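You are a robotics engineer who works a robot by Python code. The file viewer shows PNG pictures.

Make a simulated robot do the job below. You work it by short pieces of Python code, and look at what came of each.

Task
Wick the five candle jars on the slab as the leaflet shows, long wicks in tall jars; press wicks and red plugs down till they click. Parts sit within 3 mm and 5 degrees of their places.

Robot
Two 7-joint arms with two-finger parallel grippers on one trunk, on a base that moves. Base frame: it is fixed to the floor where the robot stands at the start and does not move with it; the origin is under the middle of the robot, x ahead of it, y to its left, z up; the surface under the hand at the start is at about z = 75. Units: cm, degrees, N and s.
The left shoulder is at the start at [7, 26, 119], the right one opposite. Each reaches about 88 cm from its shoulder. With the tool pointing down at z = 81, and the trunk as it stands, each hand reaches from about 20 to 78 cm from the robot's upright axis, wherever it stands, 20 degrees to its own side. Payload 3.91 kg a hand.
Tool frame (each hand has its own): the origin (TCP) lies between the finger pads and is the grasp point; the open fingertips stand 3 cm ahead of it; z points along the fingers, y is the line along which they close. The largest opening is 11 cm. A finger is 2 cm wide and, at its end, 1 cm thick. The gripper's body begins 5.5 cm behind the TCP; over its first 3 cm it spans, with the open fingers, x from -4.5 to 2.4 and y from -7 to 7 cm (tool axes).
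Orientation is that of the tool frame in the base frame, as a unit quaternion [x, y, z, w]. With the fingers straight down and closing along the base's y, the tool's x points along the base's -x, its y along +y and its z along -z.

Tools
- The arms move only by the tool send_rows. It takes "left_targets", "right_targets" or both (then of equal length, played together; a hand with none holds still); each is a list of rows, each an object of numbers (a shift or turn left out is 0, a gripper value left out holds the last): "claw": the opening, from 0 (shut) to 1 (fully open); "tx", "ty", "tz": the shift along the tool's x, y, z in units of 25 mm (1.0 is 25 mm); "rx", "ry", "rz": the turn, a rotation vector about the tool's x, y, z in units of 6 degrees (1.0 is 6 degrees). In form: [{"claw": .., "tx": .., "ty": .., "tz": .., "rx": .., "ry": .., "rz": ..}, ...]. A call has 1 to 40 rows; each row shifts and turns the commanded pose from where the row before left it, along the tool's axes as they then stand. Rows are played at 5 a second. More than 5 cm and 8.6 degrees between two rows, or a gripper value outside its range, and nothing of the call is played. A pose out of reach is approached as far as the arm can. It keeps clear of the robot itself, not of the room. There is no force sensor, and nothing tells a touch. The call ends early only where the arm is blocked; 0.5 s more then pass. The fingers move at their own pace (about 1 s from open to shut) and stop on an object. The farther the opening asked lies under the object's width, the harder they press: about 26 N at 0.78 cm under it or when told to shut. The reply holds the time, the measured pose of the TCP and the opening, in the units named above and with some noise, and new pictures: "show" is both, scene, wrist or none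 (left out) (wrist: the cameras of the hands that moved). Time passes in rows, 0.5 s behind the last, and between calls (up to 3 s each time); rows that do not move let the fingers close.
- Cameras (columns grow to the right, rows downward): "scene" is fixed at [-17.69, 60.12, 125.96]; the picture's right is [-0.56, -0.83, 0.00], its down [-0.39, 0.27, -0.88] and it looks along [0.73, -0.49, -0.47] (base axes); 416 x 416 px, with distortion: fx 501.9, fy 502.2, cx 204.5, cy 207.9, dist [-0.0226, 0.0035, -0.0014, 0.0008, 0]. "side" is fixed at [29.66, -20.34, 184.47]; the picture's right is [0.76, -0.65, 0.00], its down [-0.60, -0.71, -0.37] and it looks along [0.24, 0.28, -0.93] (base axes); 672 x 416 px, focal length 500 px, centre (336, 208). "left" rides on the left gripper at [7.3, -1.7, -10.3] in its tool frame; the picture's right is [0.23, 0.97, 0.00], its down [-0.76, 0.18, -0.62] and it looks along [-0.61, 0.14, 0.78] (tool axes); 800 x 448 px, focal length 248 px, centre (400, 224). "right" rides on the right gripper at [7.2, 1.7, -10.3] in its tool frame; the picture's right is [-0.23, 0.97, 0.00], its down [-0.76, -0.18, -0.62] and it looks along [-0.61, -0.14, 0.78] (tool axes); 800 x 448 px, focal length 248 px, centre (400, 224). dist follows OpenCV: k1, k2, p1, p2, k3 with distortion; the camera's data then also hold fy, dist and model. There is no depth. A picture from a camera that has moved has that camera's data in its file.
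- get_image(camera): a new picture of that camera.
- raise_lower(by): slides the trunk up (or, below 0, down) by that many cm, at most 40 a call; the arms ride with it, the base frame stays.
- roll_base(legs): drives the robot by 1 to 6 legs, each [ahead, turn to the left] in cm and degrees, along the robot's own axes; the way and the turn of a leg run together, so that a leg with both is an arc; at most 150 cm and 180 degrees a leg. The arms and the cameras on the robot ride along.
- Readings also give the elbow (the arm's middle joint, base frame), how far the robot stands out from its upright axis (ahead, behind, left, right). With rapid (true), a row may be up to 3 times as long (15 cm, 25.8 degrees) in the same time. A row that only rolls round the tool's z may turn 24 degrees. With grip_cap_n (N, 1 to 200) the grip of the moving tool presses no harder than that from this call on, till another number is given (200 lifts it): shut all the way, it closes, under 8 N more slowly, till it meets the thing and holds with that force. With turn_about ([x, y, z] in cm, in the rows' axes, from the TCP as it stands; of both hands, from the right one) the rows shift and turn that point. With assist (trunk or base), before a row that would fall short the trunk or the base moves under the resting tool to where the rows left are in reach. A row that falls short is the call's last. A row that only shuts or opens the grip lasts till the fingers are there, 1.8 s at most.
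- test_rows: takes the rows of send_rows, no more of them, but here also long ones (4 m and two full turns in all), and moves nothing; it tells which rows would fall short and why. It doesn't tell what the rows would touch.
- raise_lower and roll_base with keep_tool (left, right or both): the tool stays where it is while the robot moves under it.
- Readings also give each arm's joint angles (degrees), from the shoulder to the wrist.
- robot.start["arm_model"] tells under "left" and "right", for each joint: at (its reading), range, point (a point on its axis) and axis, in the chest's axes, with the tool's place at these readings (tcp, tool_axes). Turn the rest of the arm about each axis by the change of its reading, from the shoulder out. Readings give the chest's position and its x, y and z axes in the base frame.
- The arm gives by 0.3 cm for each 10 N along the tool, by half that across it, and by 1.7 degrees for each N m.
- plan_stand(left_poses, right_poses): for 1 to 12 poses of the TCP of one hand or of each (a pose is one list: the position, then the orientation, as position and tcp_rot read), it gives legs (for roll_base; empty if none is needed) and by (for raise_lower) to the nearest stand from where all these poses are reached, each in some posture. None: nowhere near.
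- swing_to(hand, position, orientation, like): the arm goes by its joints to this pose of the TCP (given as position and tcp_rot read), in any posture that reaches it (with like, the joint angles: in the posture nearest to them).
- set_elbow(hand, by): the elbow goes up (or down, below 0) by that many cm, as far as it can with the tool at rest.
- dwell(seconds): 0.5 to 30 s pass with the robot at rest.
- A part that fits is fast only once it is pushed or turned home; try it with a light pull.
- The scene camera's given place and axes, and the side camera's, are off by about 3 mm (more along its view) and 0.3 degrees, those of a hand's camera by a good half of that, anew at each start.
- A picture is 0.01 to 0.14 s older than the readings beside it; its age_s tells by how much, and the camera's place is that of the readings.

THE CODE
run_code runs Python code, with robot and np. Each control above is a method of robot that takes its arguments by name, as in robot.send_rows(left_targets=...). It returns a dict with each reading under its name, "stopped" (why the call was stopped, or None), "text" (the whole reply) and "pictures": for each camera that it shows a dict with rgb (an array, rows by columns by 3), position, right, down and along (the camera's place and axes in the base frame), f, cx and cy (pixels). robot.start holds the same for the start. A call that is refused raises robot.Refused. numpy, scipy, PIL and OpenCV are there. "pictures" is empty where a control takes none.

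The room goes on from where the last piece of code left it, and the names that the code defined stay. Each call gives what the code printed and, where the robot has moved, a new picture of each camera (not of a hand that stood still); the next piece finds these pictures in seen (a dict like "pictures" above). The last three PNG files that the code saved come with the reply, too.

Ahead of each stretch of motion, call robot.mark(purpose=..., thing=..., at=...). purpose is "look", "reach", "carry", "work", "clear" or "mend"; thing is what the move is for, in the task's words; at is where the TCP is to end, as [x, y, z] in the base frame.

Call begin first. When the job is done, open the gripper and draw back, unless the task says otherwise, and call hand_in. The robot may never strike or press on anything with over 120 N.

Request:
begin()

```text
The code runs in /workdir/runs/start0.
time_s: 0.0
left_position: [56.85, 27.46, 108.75]
left_tcp_rot: [0.0, 1.0, 0.0, 0.001]
left_gripper_width: 11.01
left_joint angles: [119.7, 27.9, -114.4, 84.5, -83.4, 27.0, 142.5]
left_elbow: [37.63, 41.13, 135.19]
right_position: [36.71, -12.0, 100.47]
right_tcp_rot: [0.0, 1.0, 0.0, 0.001]
right_gripper_width: 11.01
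right_joint angles: [104.4, 18.6, -89.8, 133.5, -83.9, 13.6, -154.3]
right_elbow: [42.7, -35.2, 128.25]
trunk travel left (down, up): [-70.0, 24.0]
robot x, y, heading: [-0.07, 0.14, 0.2]
stands out: [62.2, 28.6, 49.4, 41.7]
chest position: [-0.89, 0.07, 119.16]
chest axes: [[1.0, 0.0, 0.0077], [0.0, 1.0, -0.0001], [-0.0077, 0.0001, 1.0]]
at 0 s; pictures: scene, right, left, side
```

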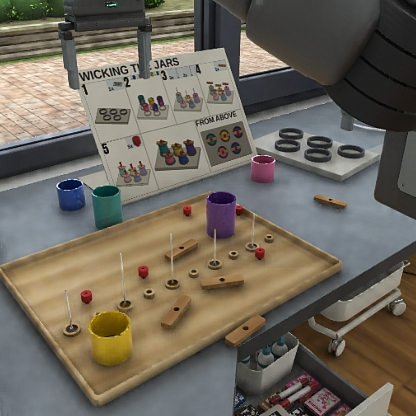

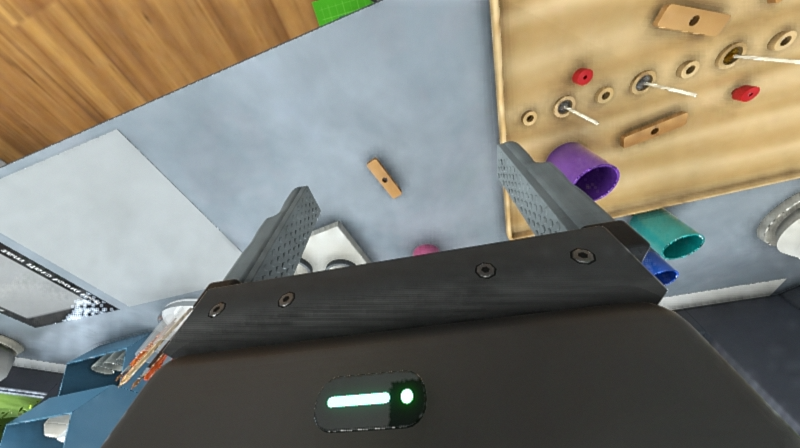

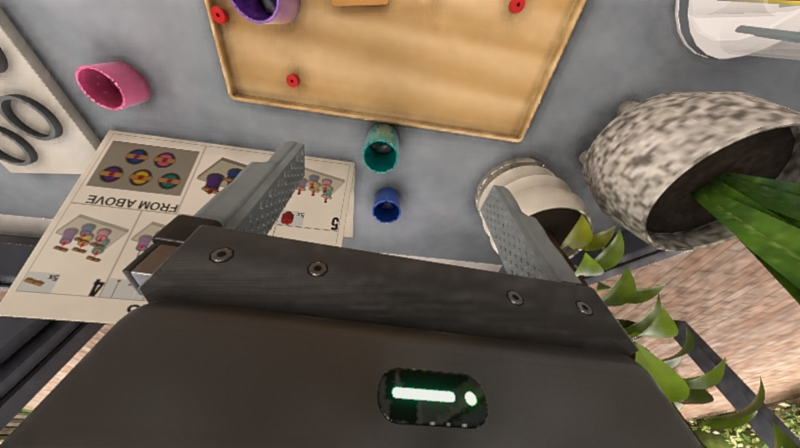

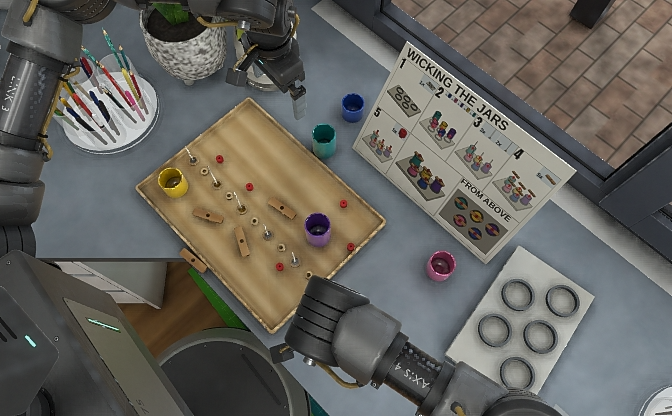

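```python
from PIL import Image
import cv2, json
st=robot.start
print(st.keys())
for k,v in st['pictures'].items():
    print(k,{a:b for a,b in v.items() if a!='rgb'})
print(st['arm_model'])
def crop(p,box,s,name):
    im=Image.fromarray(p['rgb'] if isinstance(p,dict) else p).crop(box)
    im=im.resize((int(im.width*s),int(im.height*s)),Image.LANCZOS); im.save(name)
P=st['pictures']
crop(P['scene'],(70,40,270,210),6,'a.png')
crop(P['side'],(340,30,590,270),5,'b.png')
crop(P['left'],(0,110,370,330),4,'c.png')
```

```text
dict_keys(['stopped', 'text', 'time_s', 'left_position', 'left_tcp_rot', 'left_gripper_width', 'left_joint angles', 'left_elbow', 'right_position', 'right_tcp_rot', 'right_gripper_width', 'right_joint angles', 'right_elbow', 'trunk travel left (down, up)', 'robot x, y, heading', 'stands out', 'chest position', 'chest axes', 'pictures', 'arm_model'])
scene {'position': array([-17.69,  60.12, 125.96]), 'right': array([-0.5592, -0.829 ,  0.    ]), 'down': array([-0.3935,  0.2654, -0.8802]), 'along': array([ 0.7297, -0.4922, -0.4747]), 'f': 501.9, 'cx': 204.5, 'cy': 207.9, 'fy': 502.2, 'dist': array([-0.0226,  0.0035, -0.0014,  0.0008,  0.    ]), 'model': 'radial', 'age_s': 0.014}
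right {'position': array([ 29.39, -10.26, 110.85]), 'right': array([ 2.281e-01,  9.737e-01, -1.000e-04]), 'down': array([ 0.7611, -0.1782,  0.6236]), 'along': array([ 0.6072, -0.1422, -0.7817]), 'f': 248.5, 'cx': 400.0, 'cy': 224.0, 'age_s': 0.044}
left {'position': array([ 49.52,  25.92, 119.13]), 'right': array([-2.273e-01,  9.738e-01,  2.000e-04]), 'down': array([0.7606, 0.1774, 0.6245]), 'along': array([ 0.6081,  0.1421, -0.781 ]), 'f': 248.5, 'cx': 400.0, 'cy': 224.0, 'age_s': 0.039}
side {'position': array([ 29.66, -20.34, 184.47]), 'right': array([ 0.7623, -0.6472,  0.    ]), 'down': array([-0.6017, -0.7087, -0.3684]), 'along': array([ 0.2384,  0.2808, -0.9297]), 'f': 500.0, 'cx': 336.0, 'cy': 208.0, 'age_s': 0.045}
{'left': {'at': [119.73, 27.87, -114.43, 84.53, -83.43, 27.0, 142.5], 'range': [[-66.0, 170.0], [-23.0, 147.0], [-147.0, 147.0], [2.0, 144.0], [-84.0, 84.0], [-115.0, 115.0], [-172.0, 172.0]], 'point': [[7.91, 18.77, -0.2], [7.91, 26.01, -0.2], [16.66, 31.32, 4.71], [38.86, 41.2, 15.69], [56.03, 25.33, 14.51], [58.73, 27.47, 7.56], [58.66, 27.47, 2.06]], 'axis': [[0.0, -1.0, -0.0001], [-0.4892, 0.0, 0.8722], [-0.771, -0.4675, -0.4325], [0.2767, 0.3656, -0.8887], [-0.7128, -0.5421, -0.445], [-0.6086, 0.7934, 0.0083], [0.013, -0.0004, 0.9999]], 'slides': [False, False, False, False, False, False, False], 'tcp': [58.48, 27.48, -11.43], 'tool_axes': [[-0.9999, 0.0002, 0.013], [0.0002, 1.0, 0.0004], [-0.013, 0.0004, -0.9999]]}, 'right': {'at': [104.42, 18.6, -89.76, 133.49, -83.87, 13.57, -154.33], 'range': [[-66.0, 170.0], [-23.0, 147.0], [-147.0, 147.0], [2.0, 144.0], [-84.0, 84.0], [-115.0, 115.0], [-172.0, 172.0]], 'point': [[7.91, -18.79, -0.2], [7.91, -26.02, -0.2], [18.35, -29.64, 2.4], [43.67, -35.15, 8.72], [36.9, -12.79, 7.11], [38.43, -12.01, -0.45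], [38.36, -12.02, -5.94]], 'axis': [[0.0, -1.0, -0.0001], [0.2416, 0.0001, -0.9704], [0.9197, -0.3189, 0.229], [-0.2429, -0.004, 0.97], [0.8795, 0.4209, 0.222], [-0.4328, 0.9015, 0.0055], [-0.0141, -0.0007, -0.9999]], 'slides': [False, False, False, False, False, False, False], 'tcp': [38.16, -12.02, -19.44], 'tool_axes': [[-0.9999, 0.0004, 0.0141], [0.0003, 1.0, -0.0007], [-0.0141, -0.0007, -0.9999]]}}
at 0 s; pictures: a.png, b.png, c.png
```

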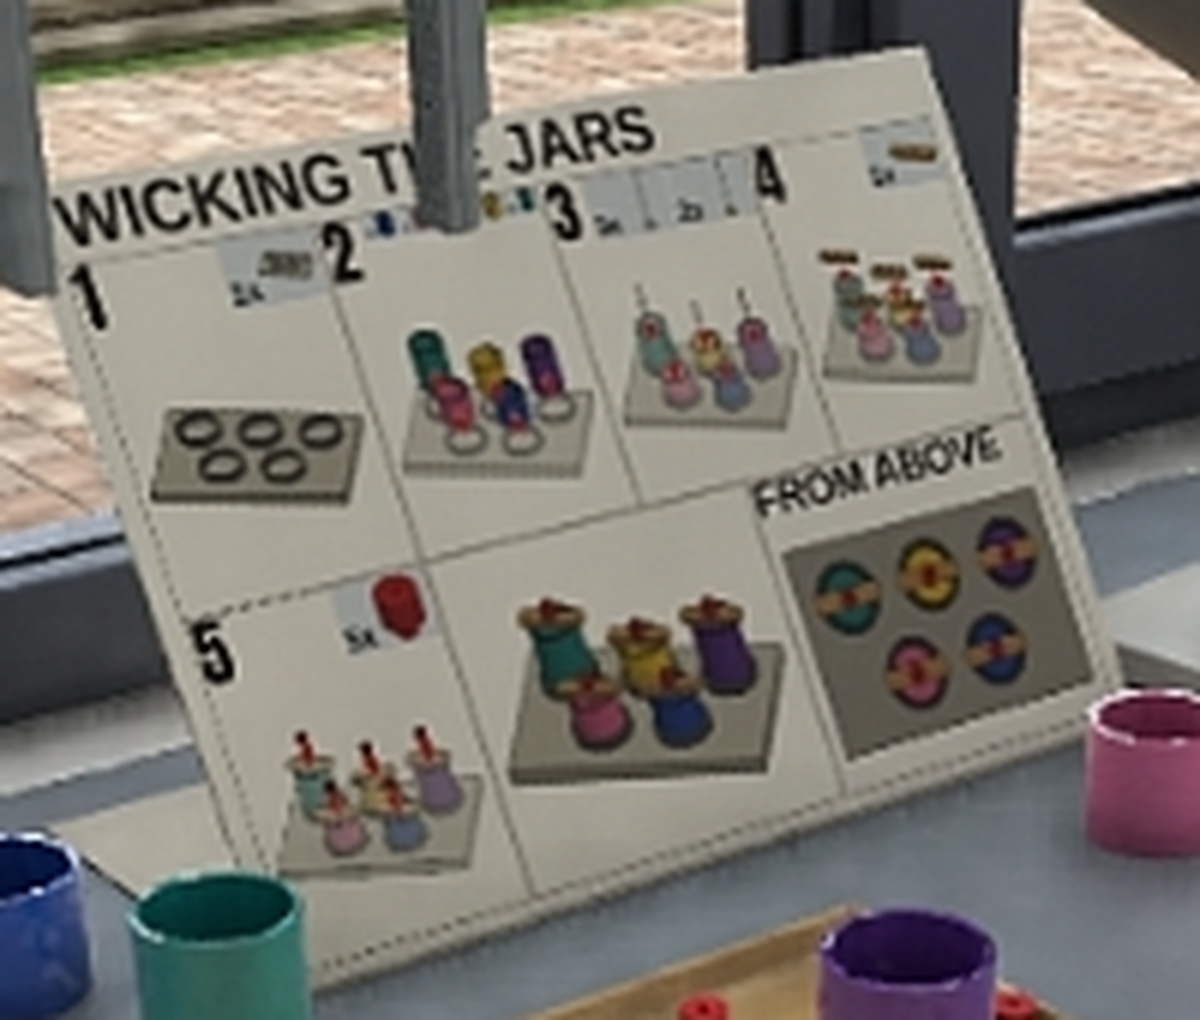

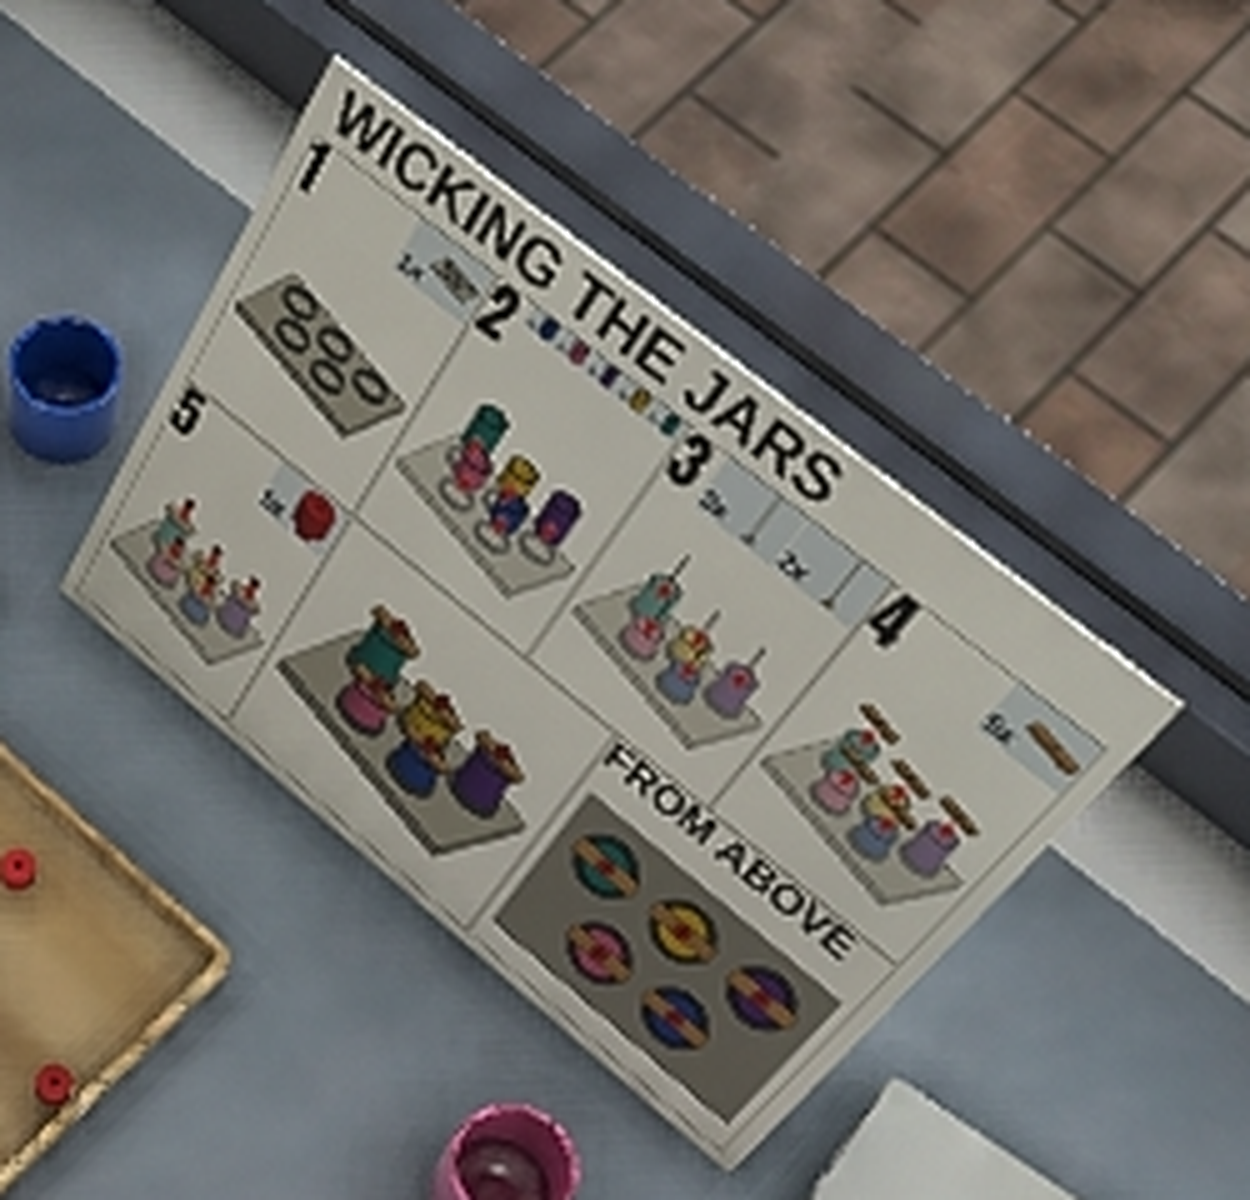

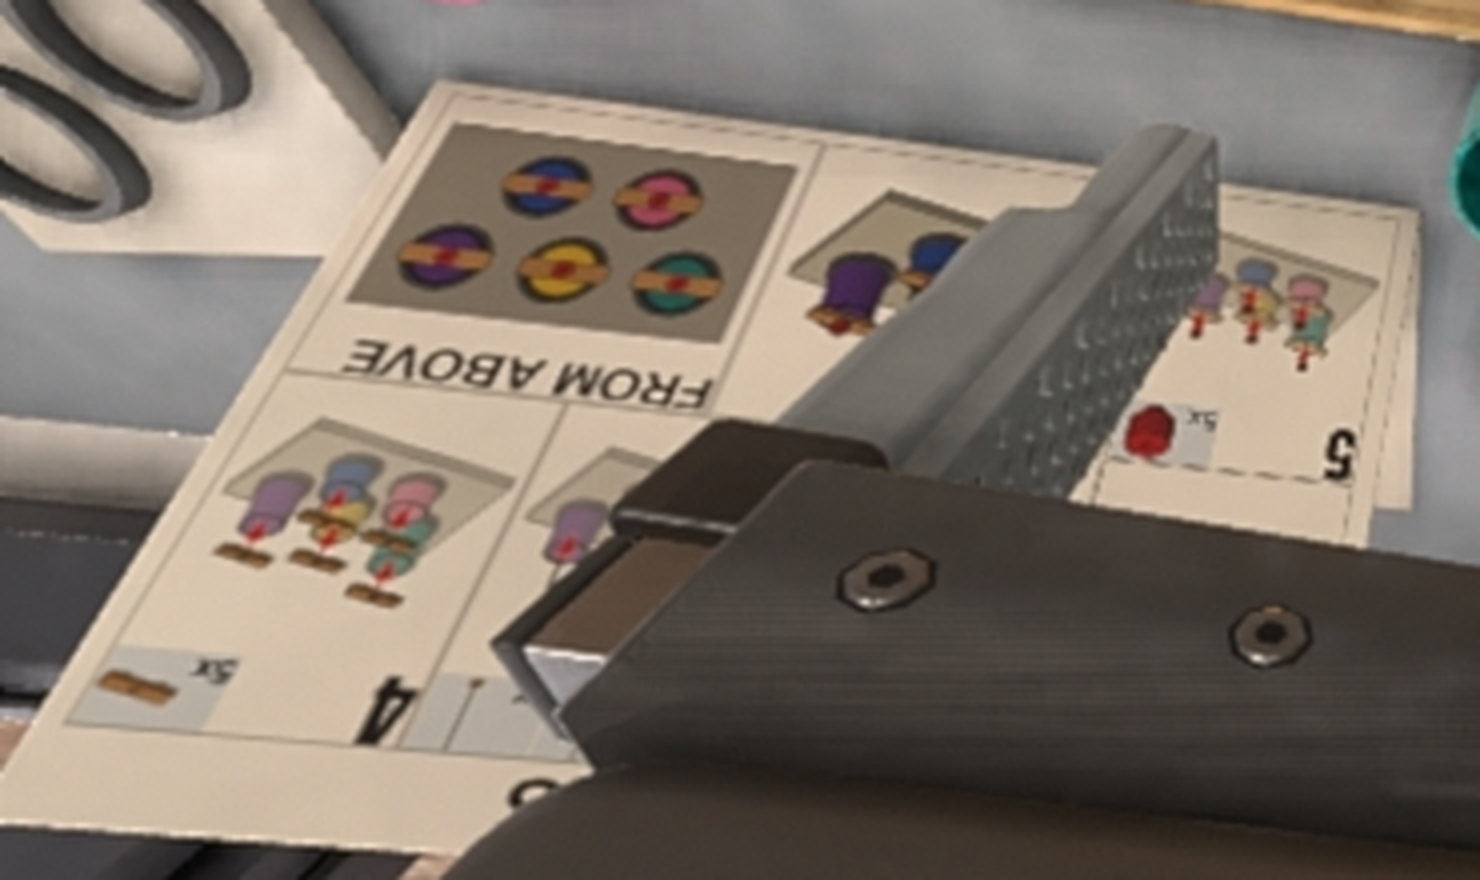

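```python
def avg(cam,n=8):
    ims=[];p=None
    for i in range(n):
        r=robot.get_image(camera=cam); p=r['pictures'][cam]; ims.append(p['rgb'].astype(np.float32))
    p=dict(p); p['rgb']=np.clip(np.mean(ims,0)+.5,0,255).astype(np.uint8); p['t']=r.get('time_s')
    return p
A={c:avg(c,6) for c in ['scene','side','left','right']}
print({c:A[c]['t'] for c in A})
crop(A['scene'],(0,150,360,416),4.5,'a.png')
crop(A['side'],(125,85,395,340),5.5,'b.png')
crop(A['right'],(480,0,800,290),4.5,'c.png')
```

```text
{'scene': None, 'side': None, 'left': None, 'right': None}
at 0 s; pictures: a.png, b.png, c.png
```

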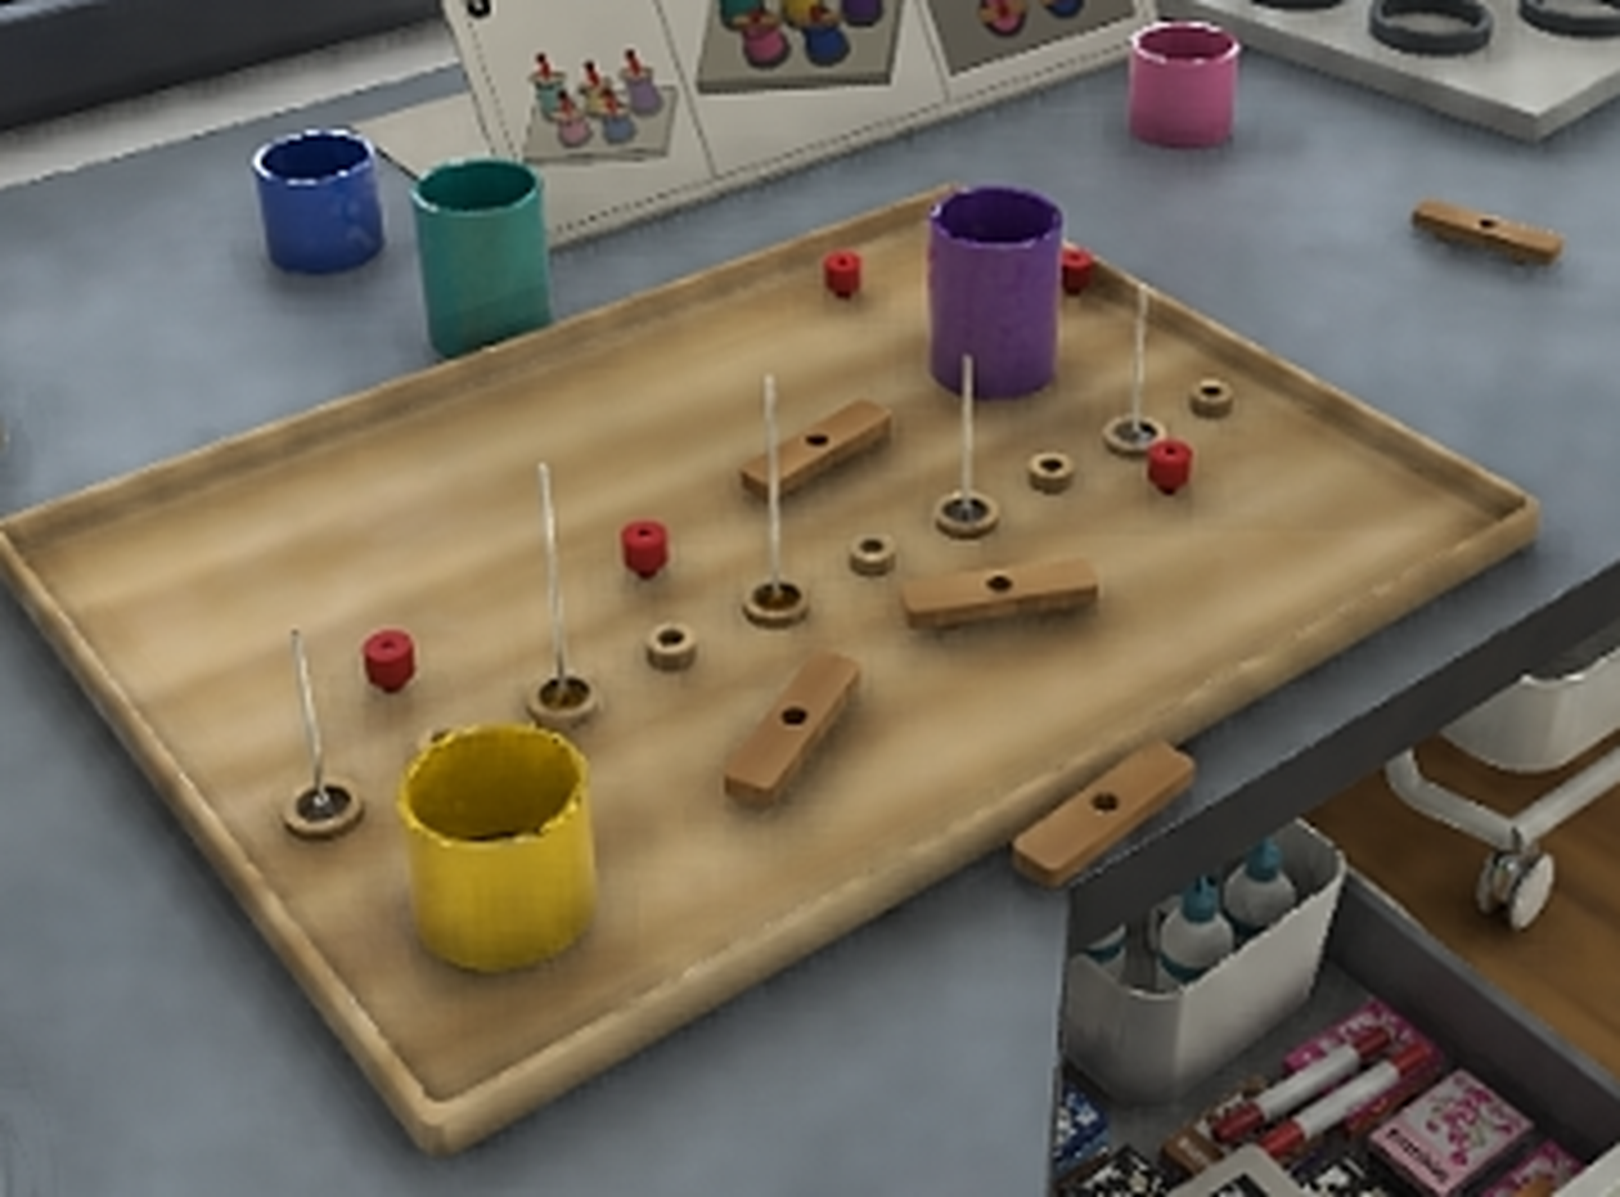

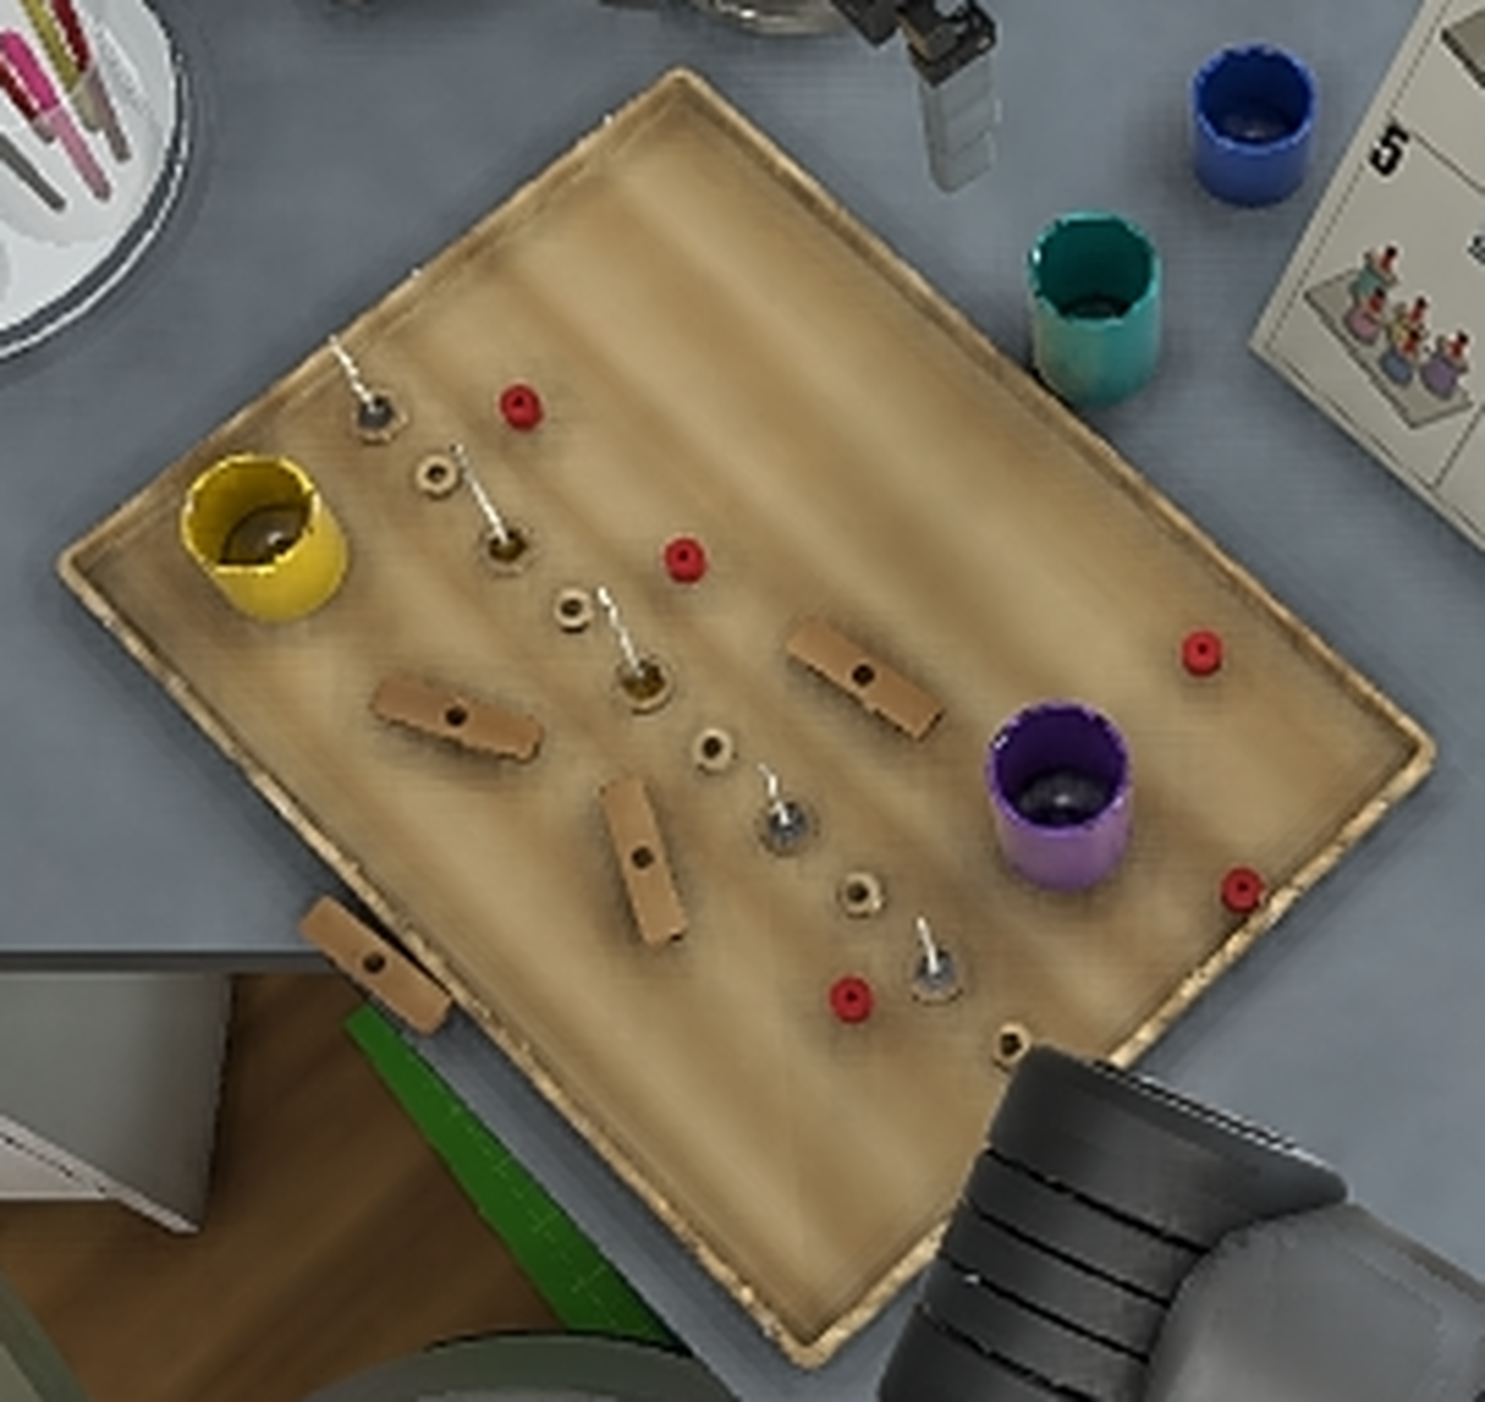

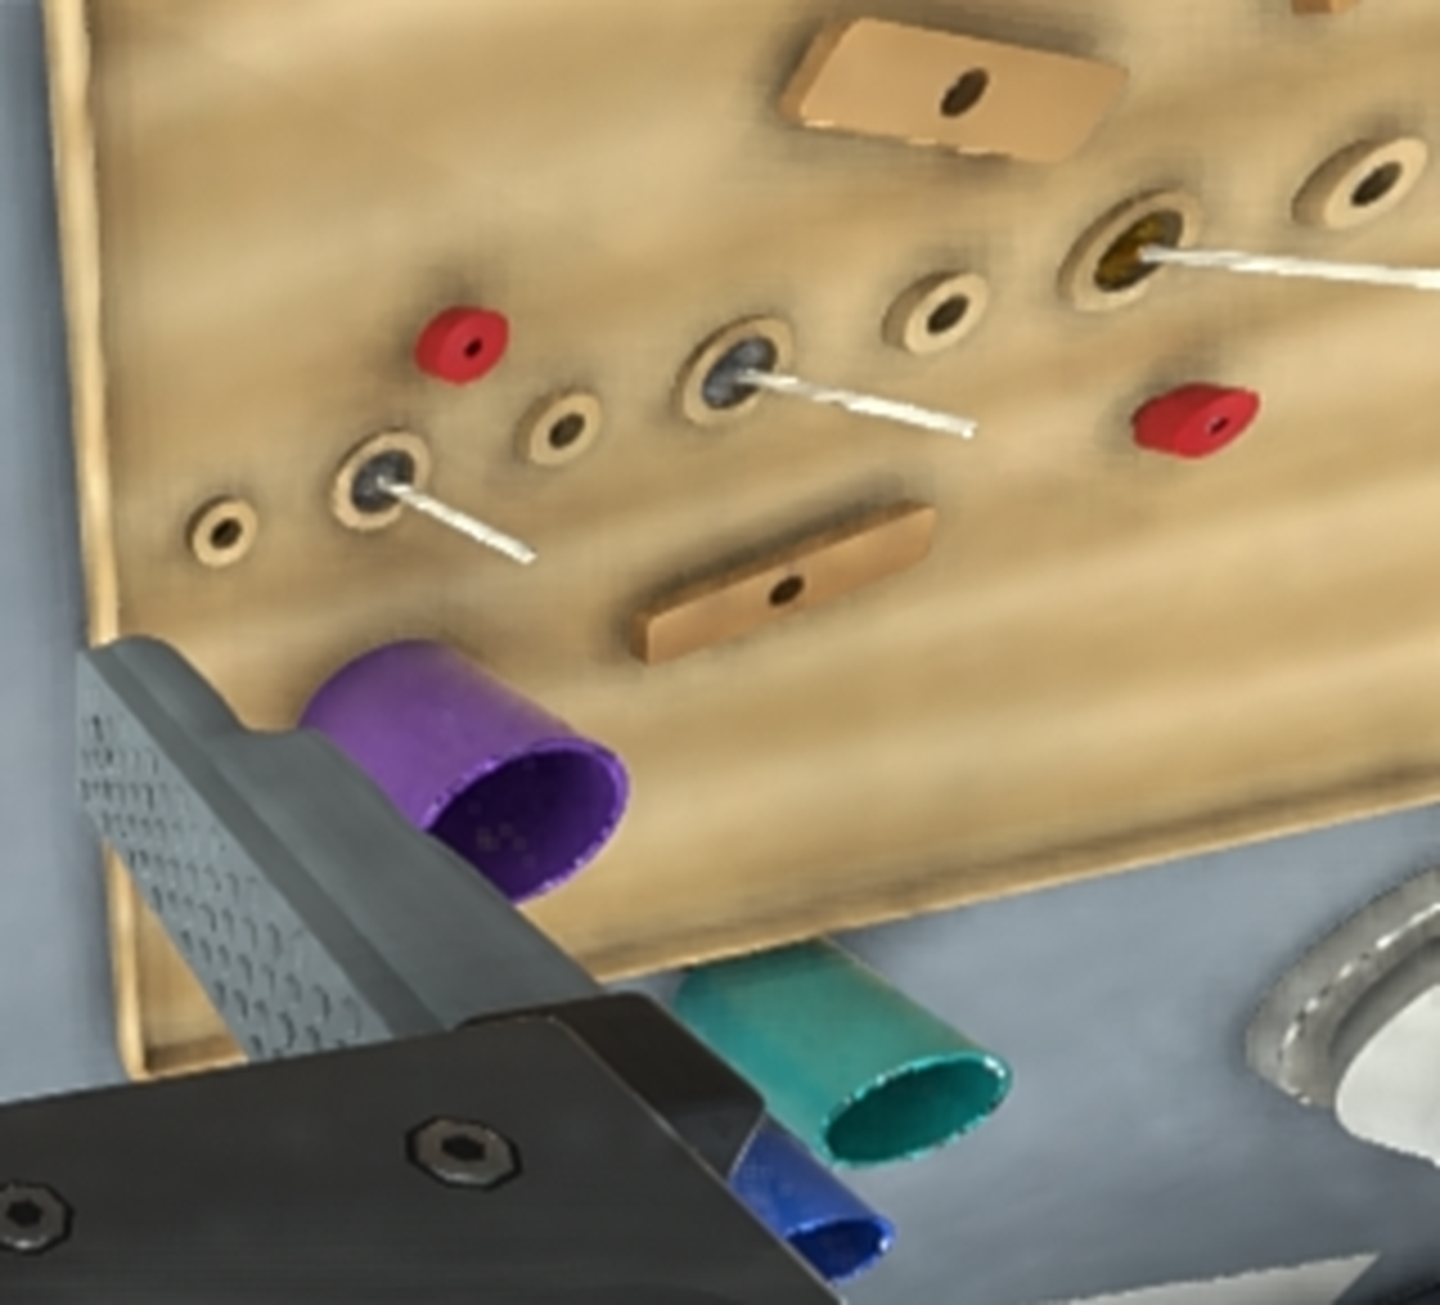

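```python
from scipy.spatial.transform import Rotation as Rot
from scipy.optimize import least_squares
np.set_printoptions(precision=2,suppress=True,linewidth=150)
def camR(p):
    R=np.array([p['right'],p['down'],p['along']],float)
    U,_,V=np.linalg.svd(R); return U@V
def proj(p,X):
    X=np.atleast_2d(np.array(X,float)); c=(X-p['position'])@camR(p).T
    x=c[:,0]/c[:,2]; y=c[:,1]/c[:,2]
    if p.get('dist') is not None:
        k1,k2,p1,p2,k3=p['dist']; r2=x*x+y*y; f=1+k1*r2+k2*r2*r2+k3*r2**3
        x,y=x*f+2*p1*x*y+p2*(r2+2*x*x), y*f+p1*(r2+2*y*y)+2*p2*x*y
    return np.stack([p['f']*x+p['cx'],p.get('fy',p['f'])*y+p['cy']],1)
def ray(p,uv):
    x=(uv[0]-p['cx'])/p['f']; y=(uv[1]-p['cy'])/p.get('fy',p['f'])
    if p.get('dist') is not None:
        k1,k2,p1,p2,k3=p['dist']; x0,y0=x,y
        for i in range(8):
            r2=x*x+y*y; f=1+k1*r2+k2*r2*r2+k3*r2**3
            x,y=(x0-2*p1*x*y-p2*(r2+2*x*x))/f,(y0-p1*(r2+2*y*y)-2*p2*x*y)/f
    d=camR(p).T@np.array([x,y,1]); return d/np.linalg.norm(d)
def onz(p,uv,z):
    d=ray(p,uv); return p['position']+d*(z-p['position'][2])/d[2]
def tri(obs):
    M=np.zeros((3,3));b=np.zeros(3)
    for p,uv in obs:
        d=ray(p,uv); Q=np.eye(3)-np.outer(d,d); M+=Q; b+=Q@p['position']
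    X=np.linalg.solve(M,b)
    r=least_squares(lambda X:np.concatenate([proj(p,X)[0]-uv for p,uv in obs]),X)
    return r.x,r.fun
# continuous pixel coords (pixel edges at integers)
sc=lambda x,y:np.array([x/4.5,150+y/4.5]); sd=lambda x,y:np.array([125+x/5.5,85+y/5.5]); rt=lambda x,y:np.array([480+x/4.5,y/4.5])
O={
'plug1':dict(scene=sc(389,646),side=sd(519,402)),
'plug2':dict(scene=sc(645,534),side=sd(683,556),right=rt(1217,424)),
'plug3':dict(scene=sc(843,262),side=sd(1201,649)),
'plug4':dict(side=sd(1240,887),scene=sc(1076,260)),
'plug5':dict(scene=sc(1171,451),side=sd(849,997),right=rt(473,347)),
'barA':dict(scene=sc(794,716),side=sd(456,716)),
'barB':dict(scene=sc(999,583),side=sd(642,858),right=rt(964,91)),
'barC':dict(scene=sc(817,439),side=sd(863,674),right=rt(786,591)),
'barD':dict(scene=sc(1105,802),side=sd(374,962)),
'ring2':dict(scene=sc(671,638),side=sd(572,608),right=rt(1375,184)),
'ring3':dict(scene=sc(872,546),side=sd(711,747),right=rt(947,315)),
'ring4':dict(scene=sc(1051,464),side=sd(859,893),right=rt(566,430)),
'ring5':dict(scene=sc(1211,391),side=sd(1010,1044),right=rt(225,533)),
'w1top':dict(scene=sc(295,632),side=sd(334,341)),
'w2top':dict(scene=sc(543,465),side=sd(457,449)),
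'w3top':dict(scene=sc(770,377),side=sd(602,593)),
'w4top':dict(scene=sc(967,357),side=sd(762,769),right=rt(971,430)),
'w5top':dict(scene=sc(1144,286),side=sd(921,921),right=rt(532,557)),
'w1':dict(scene=sc(323,803),side=sd(378,415)),
'w2':dict(scene=sc(563,693),side=sd(507,547)),
'w3':dict(scene=sc(776,597),side=sd(644,683),right=rt(1138,251)),
'w4':dict(scene=sc(967,510),side=sd(786,825),right=rt(739,372)),
'w5':dict(scene=sc(1135,432),side=sd(936,971),right=rt(383,480)),
'yellow':dict(scene=sc(494,783),side=sd(251,514)),
'purple':dict(scene=sc(996,216),side=sd(1059,766)),
'teal':dict(scene=sc(478,186),side=sd(1094,268),right=rt(917,1110)),
'blue':dict(scene=sc(315,156),side=sd(1253,95)),
}
for k,o in O.items():
    X,r=tri([(A[c],uv) for c,uv in o.items()]); print(k,X,r)
crop(A['scene'],(230,105,400,220),8,'a.png')
crop(A['side'],(410,230,610,416),7,'b.png')
crop(A['left'],(0,0,560,240),3,'c.png')
```

```text
plug1 [44.36 40.4  77.  ] [ 0.67  0.34  0.   -1.15]
plug2 [45.43 29.88 77.17] [ 0.2  -0.64 -0.27 -1.7  -0.53 -0.83]
plug3 [59.51 12.15 76.84] [ 0.62  0.28  0.05 -0.76]
plug4 [53.86  3.12 76.76] [ 0.07 -0.55  0.47  0.19]
plug5 [38.94  9.92 77.01] [ 0.22 -0.3   0.08 -1.5  -0.5  -0.57]
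barA [33.86 30.32 76.48] [ 0.82  0.35  0.15 -1.35]
barB [36.05 20.31 76.61] [ 0.54 -0.17 -0.4  -1.72 -0.42 -0.32]
barC [48.05 20.73 76.64] [ 0.26 -0.48  0.   -1.48 -0.46 -0.77]
barD [25.16 23.87 75.94] [ 0.83  0.3   0.26 -1.34]
ring2 [40.48 31.52 76.19] [ 0.29 -0.52 -0.45 -1.85 -0.53 -0.68]
ring3 [41.24 22.52 76.13] [ 0.24 -0.47 -0.12 -1.7  -0.53 -0.71]
ring4 [42.   13.48 76.05] [ 0.34 -0.33 -0.31 -1.64 -0.59 -0.52]
ring5 [42.77  4.45 75.92] [ 0.39 -0.16  0.09 -1.38 -0.44 -0.47]
w1top [39.47 44.79 82.6 ] [ 1.06  0.56 -0.04 -2.  ]
w2top [40.18 35.78 85.09] [ 0.9   0.45  0.03 -1.53]
w3top [40.85 26.8  85.08] [ 0.73  0.33  0.07 -1.11]
w4top [41.64 17.9  82.72] [ 0.42 -0.62  0.3  -2.16 -0.49 -0.92]
w5top [42.41  8.91 82.67] [-0.16 -0.87  0.07 -1.49 -0.64 -0.94]
w1 [39.51 44.81 75.65] [ 0.93  0.47  0.01 -1.75]
w2 [40.15 35.83 75.68] [ 1.05  0.49  0.09 -1.77]
w3 [40.85 26.94 75.84] [ 0.44 -0.47 -0.43 -2.13 -0.6  -0.7 ]
w4 [41.58 17.89 75.8 ] [ 0.29 -0.46 -0.22 -1.83 -0.63 -0.7 ]
w5 [42.36  8.89 75.7 ] [ 0.31 -0.24 -0.28 -1.43 -0.56 -0.41]
yellow [32.38 41.61 80.18] [ 0.76  0.36  0.06 -1.43]
purple [50.4  10.24 82.56] [ 0.5   0.21  0.06 -0.62]
teal [65.83 26.88 82.47] [ 0.27 -0.94 -0.7  -1.38 -0.6  -0.88]
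blue [77.87 30.06 79.72] [ 0.37  0.21 -0.04 -0.49]
at 0 s; pictures: a.png, b.png, c.png
```

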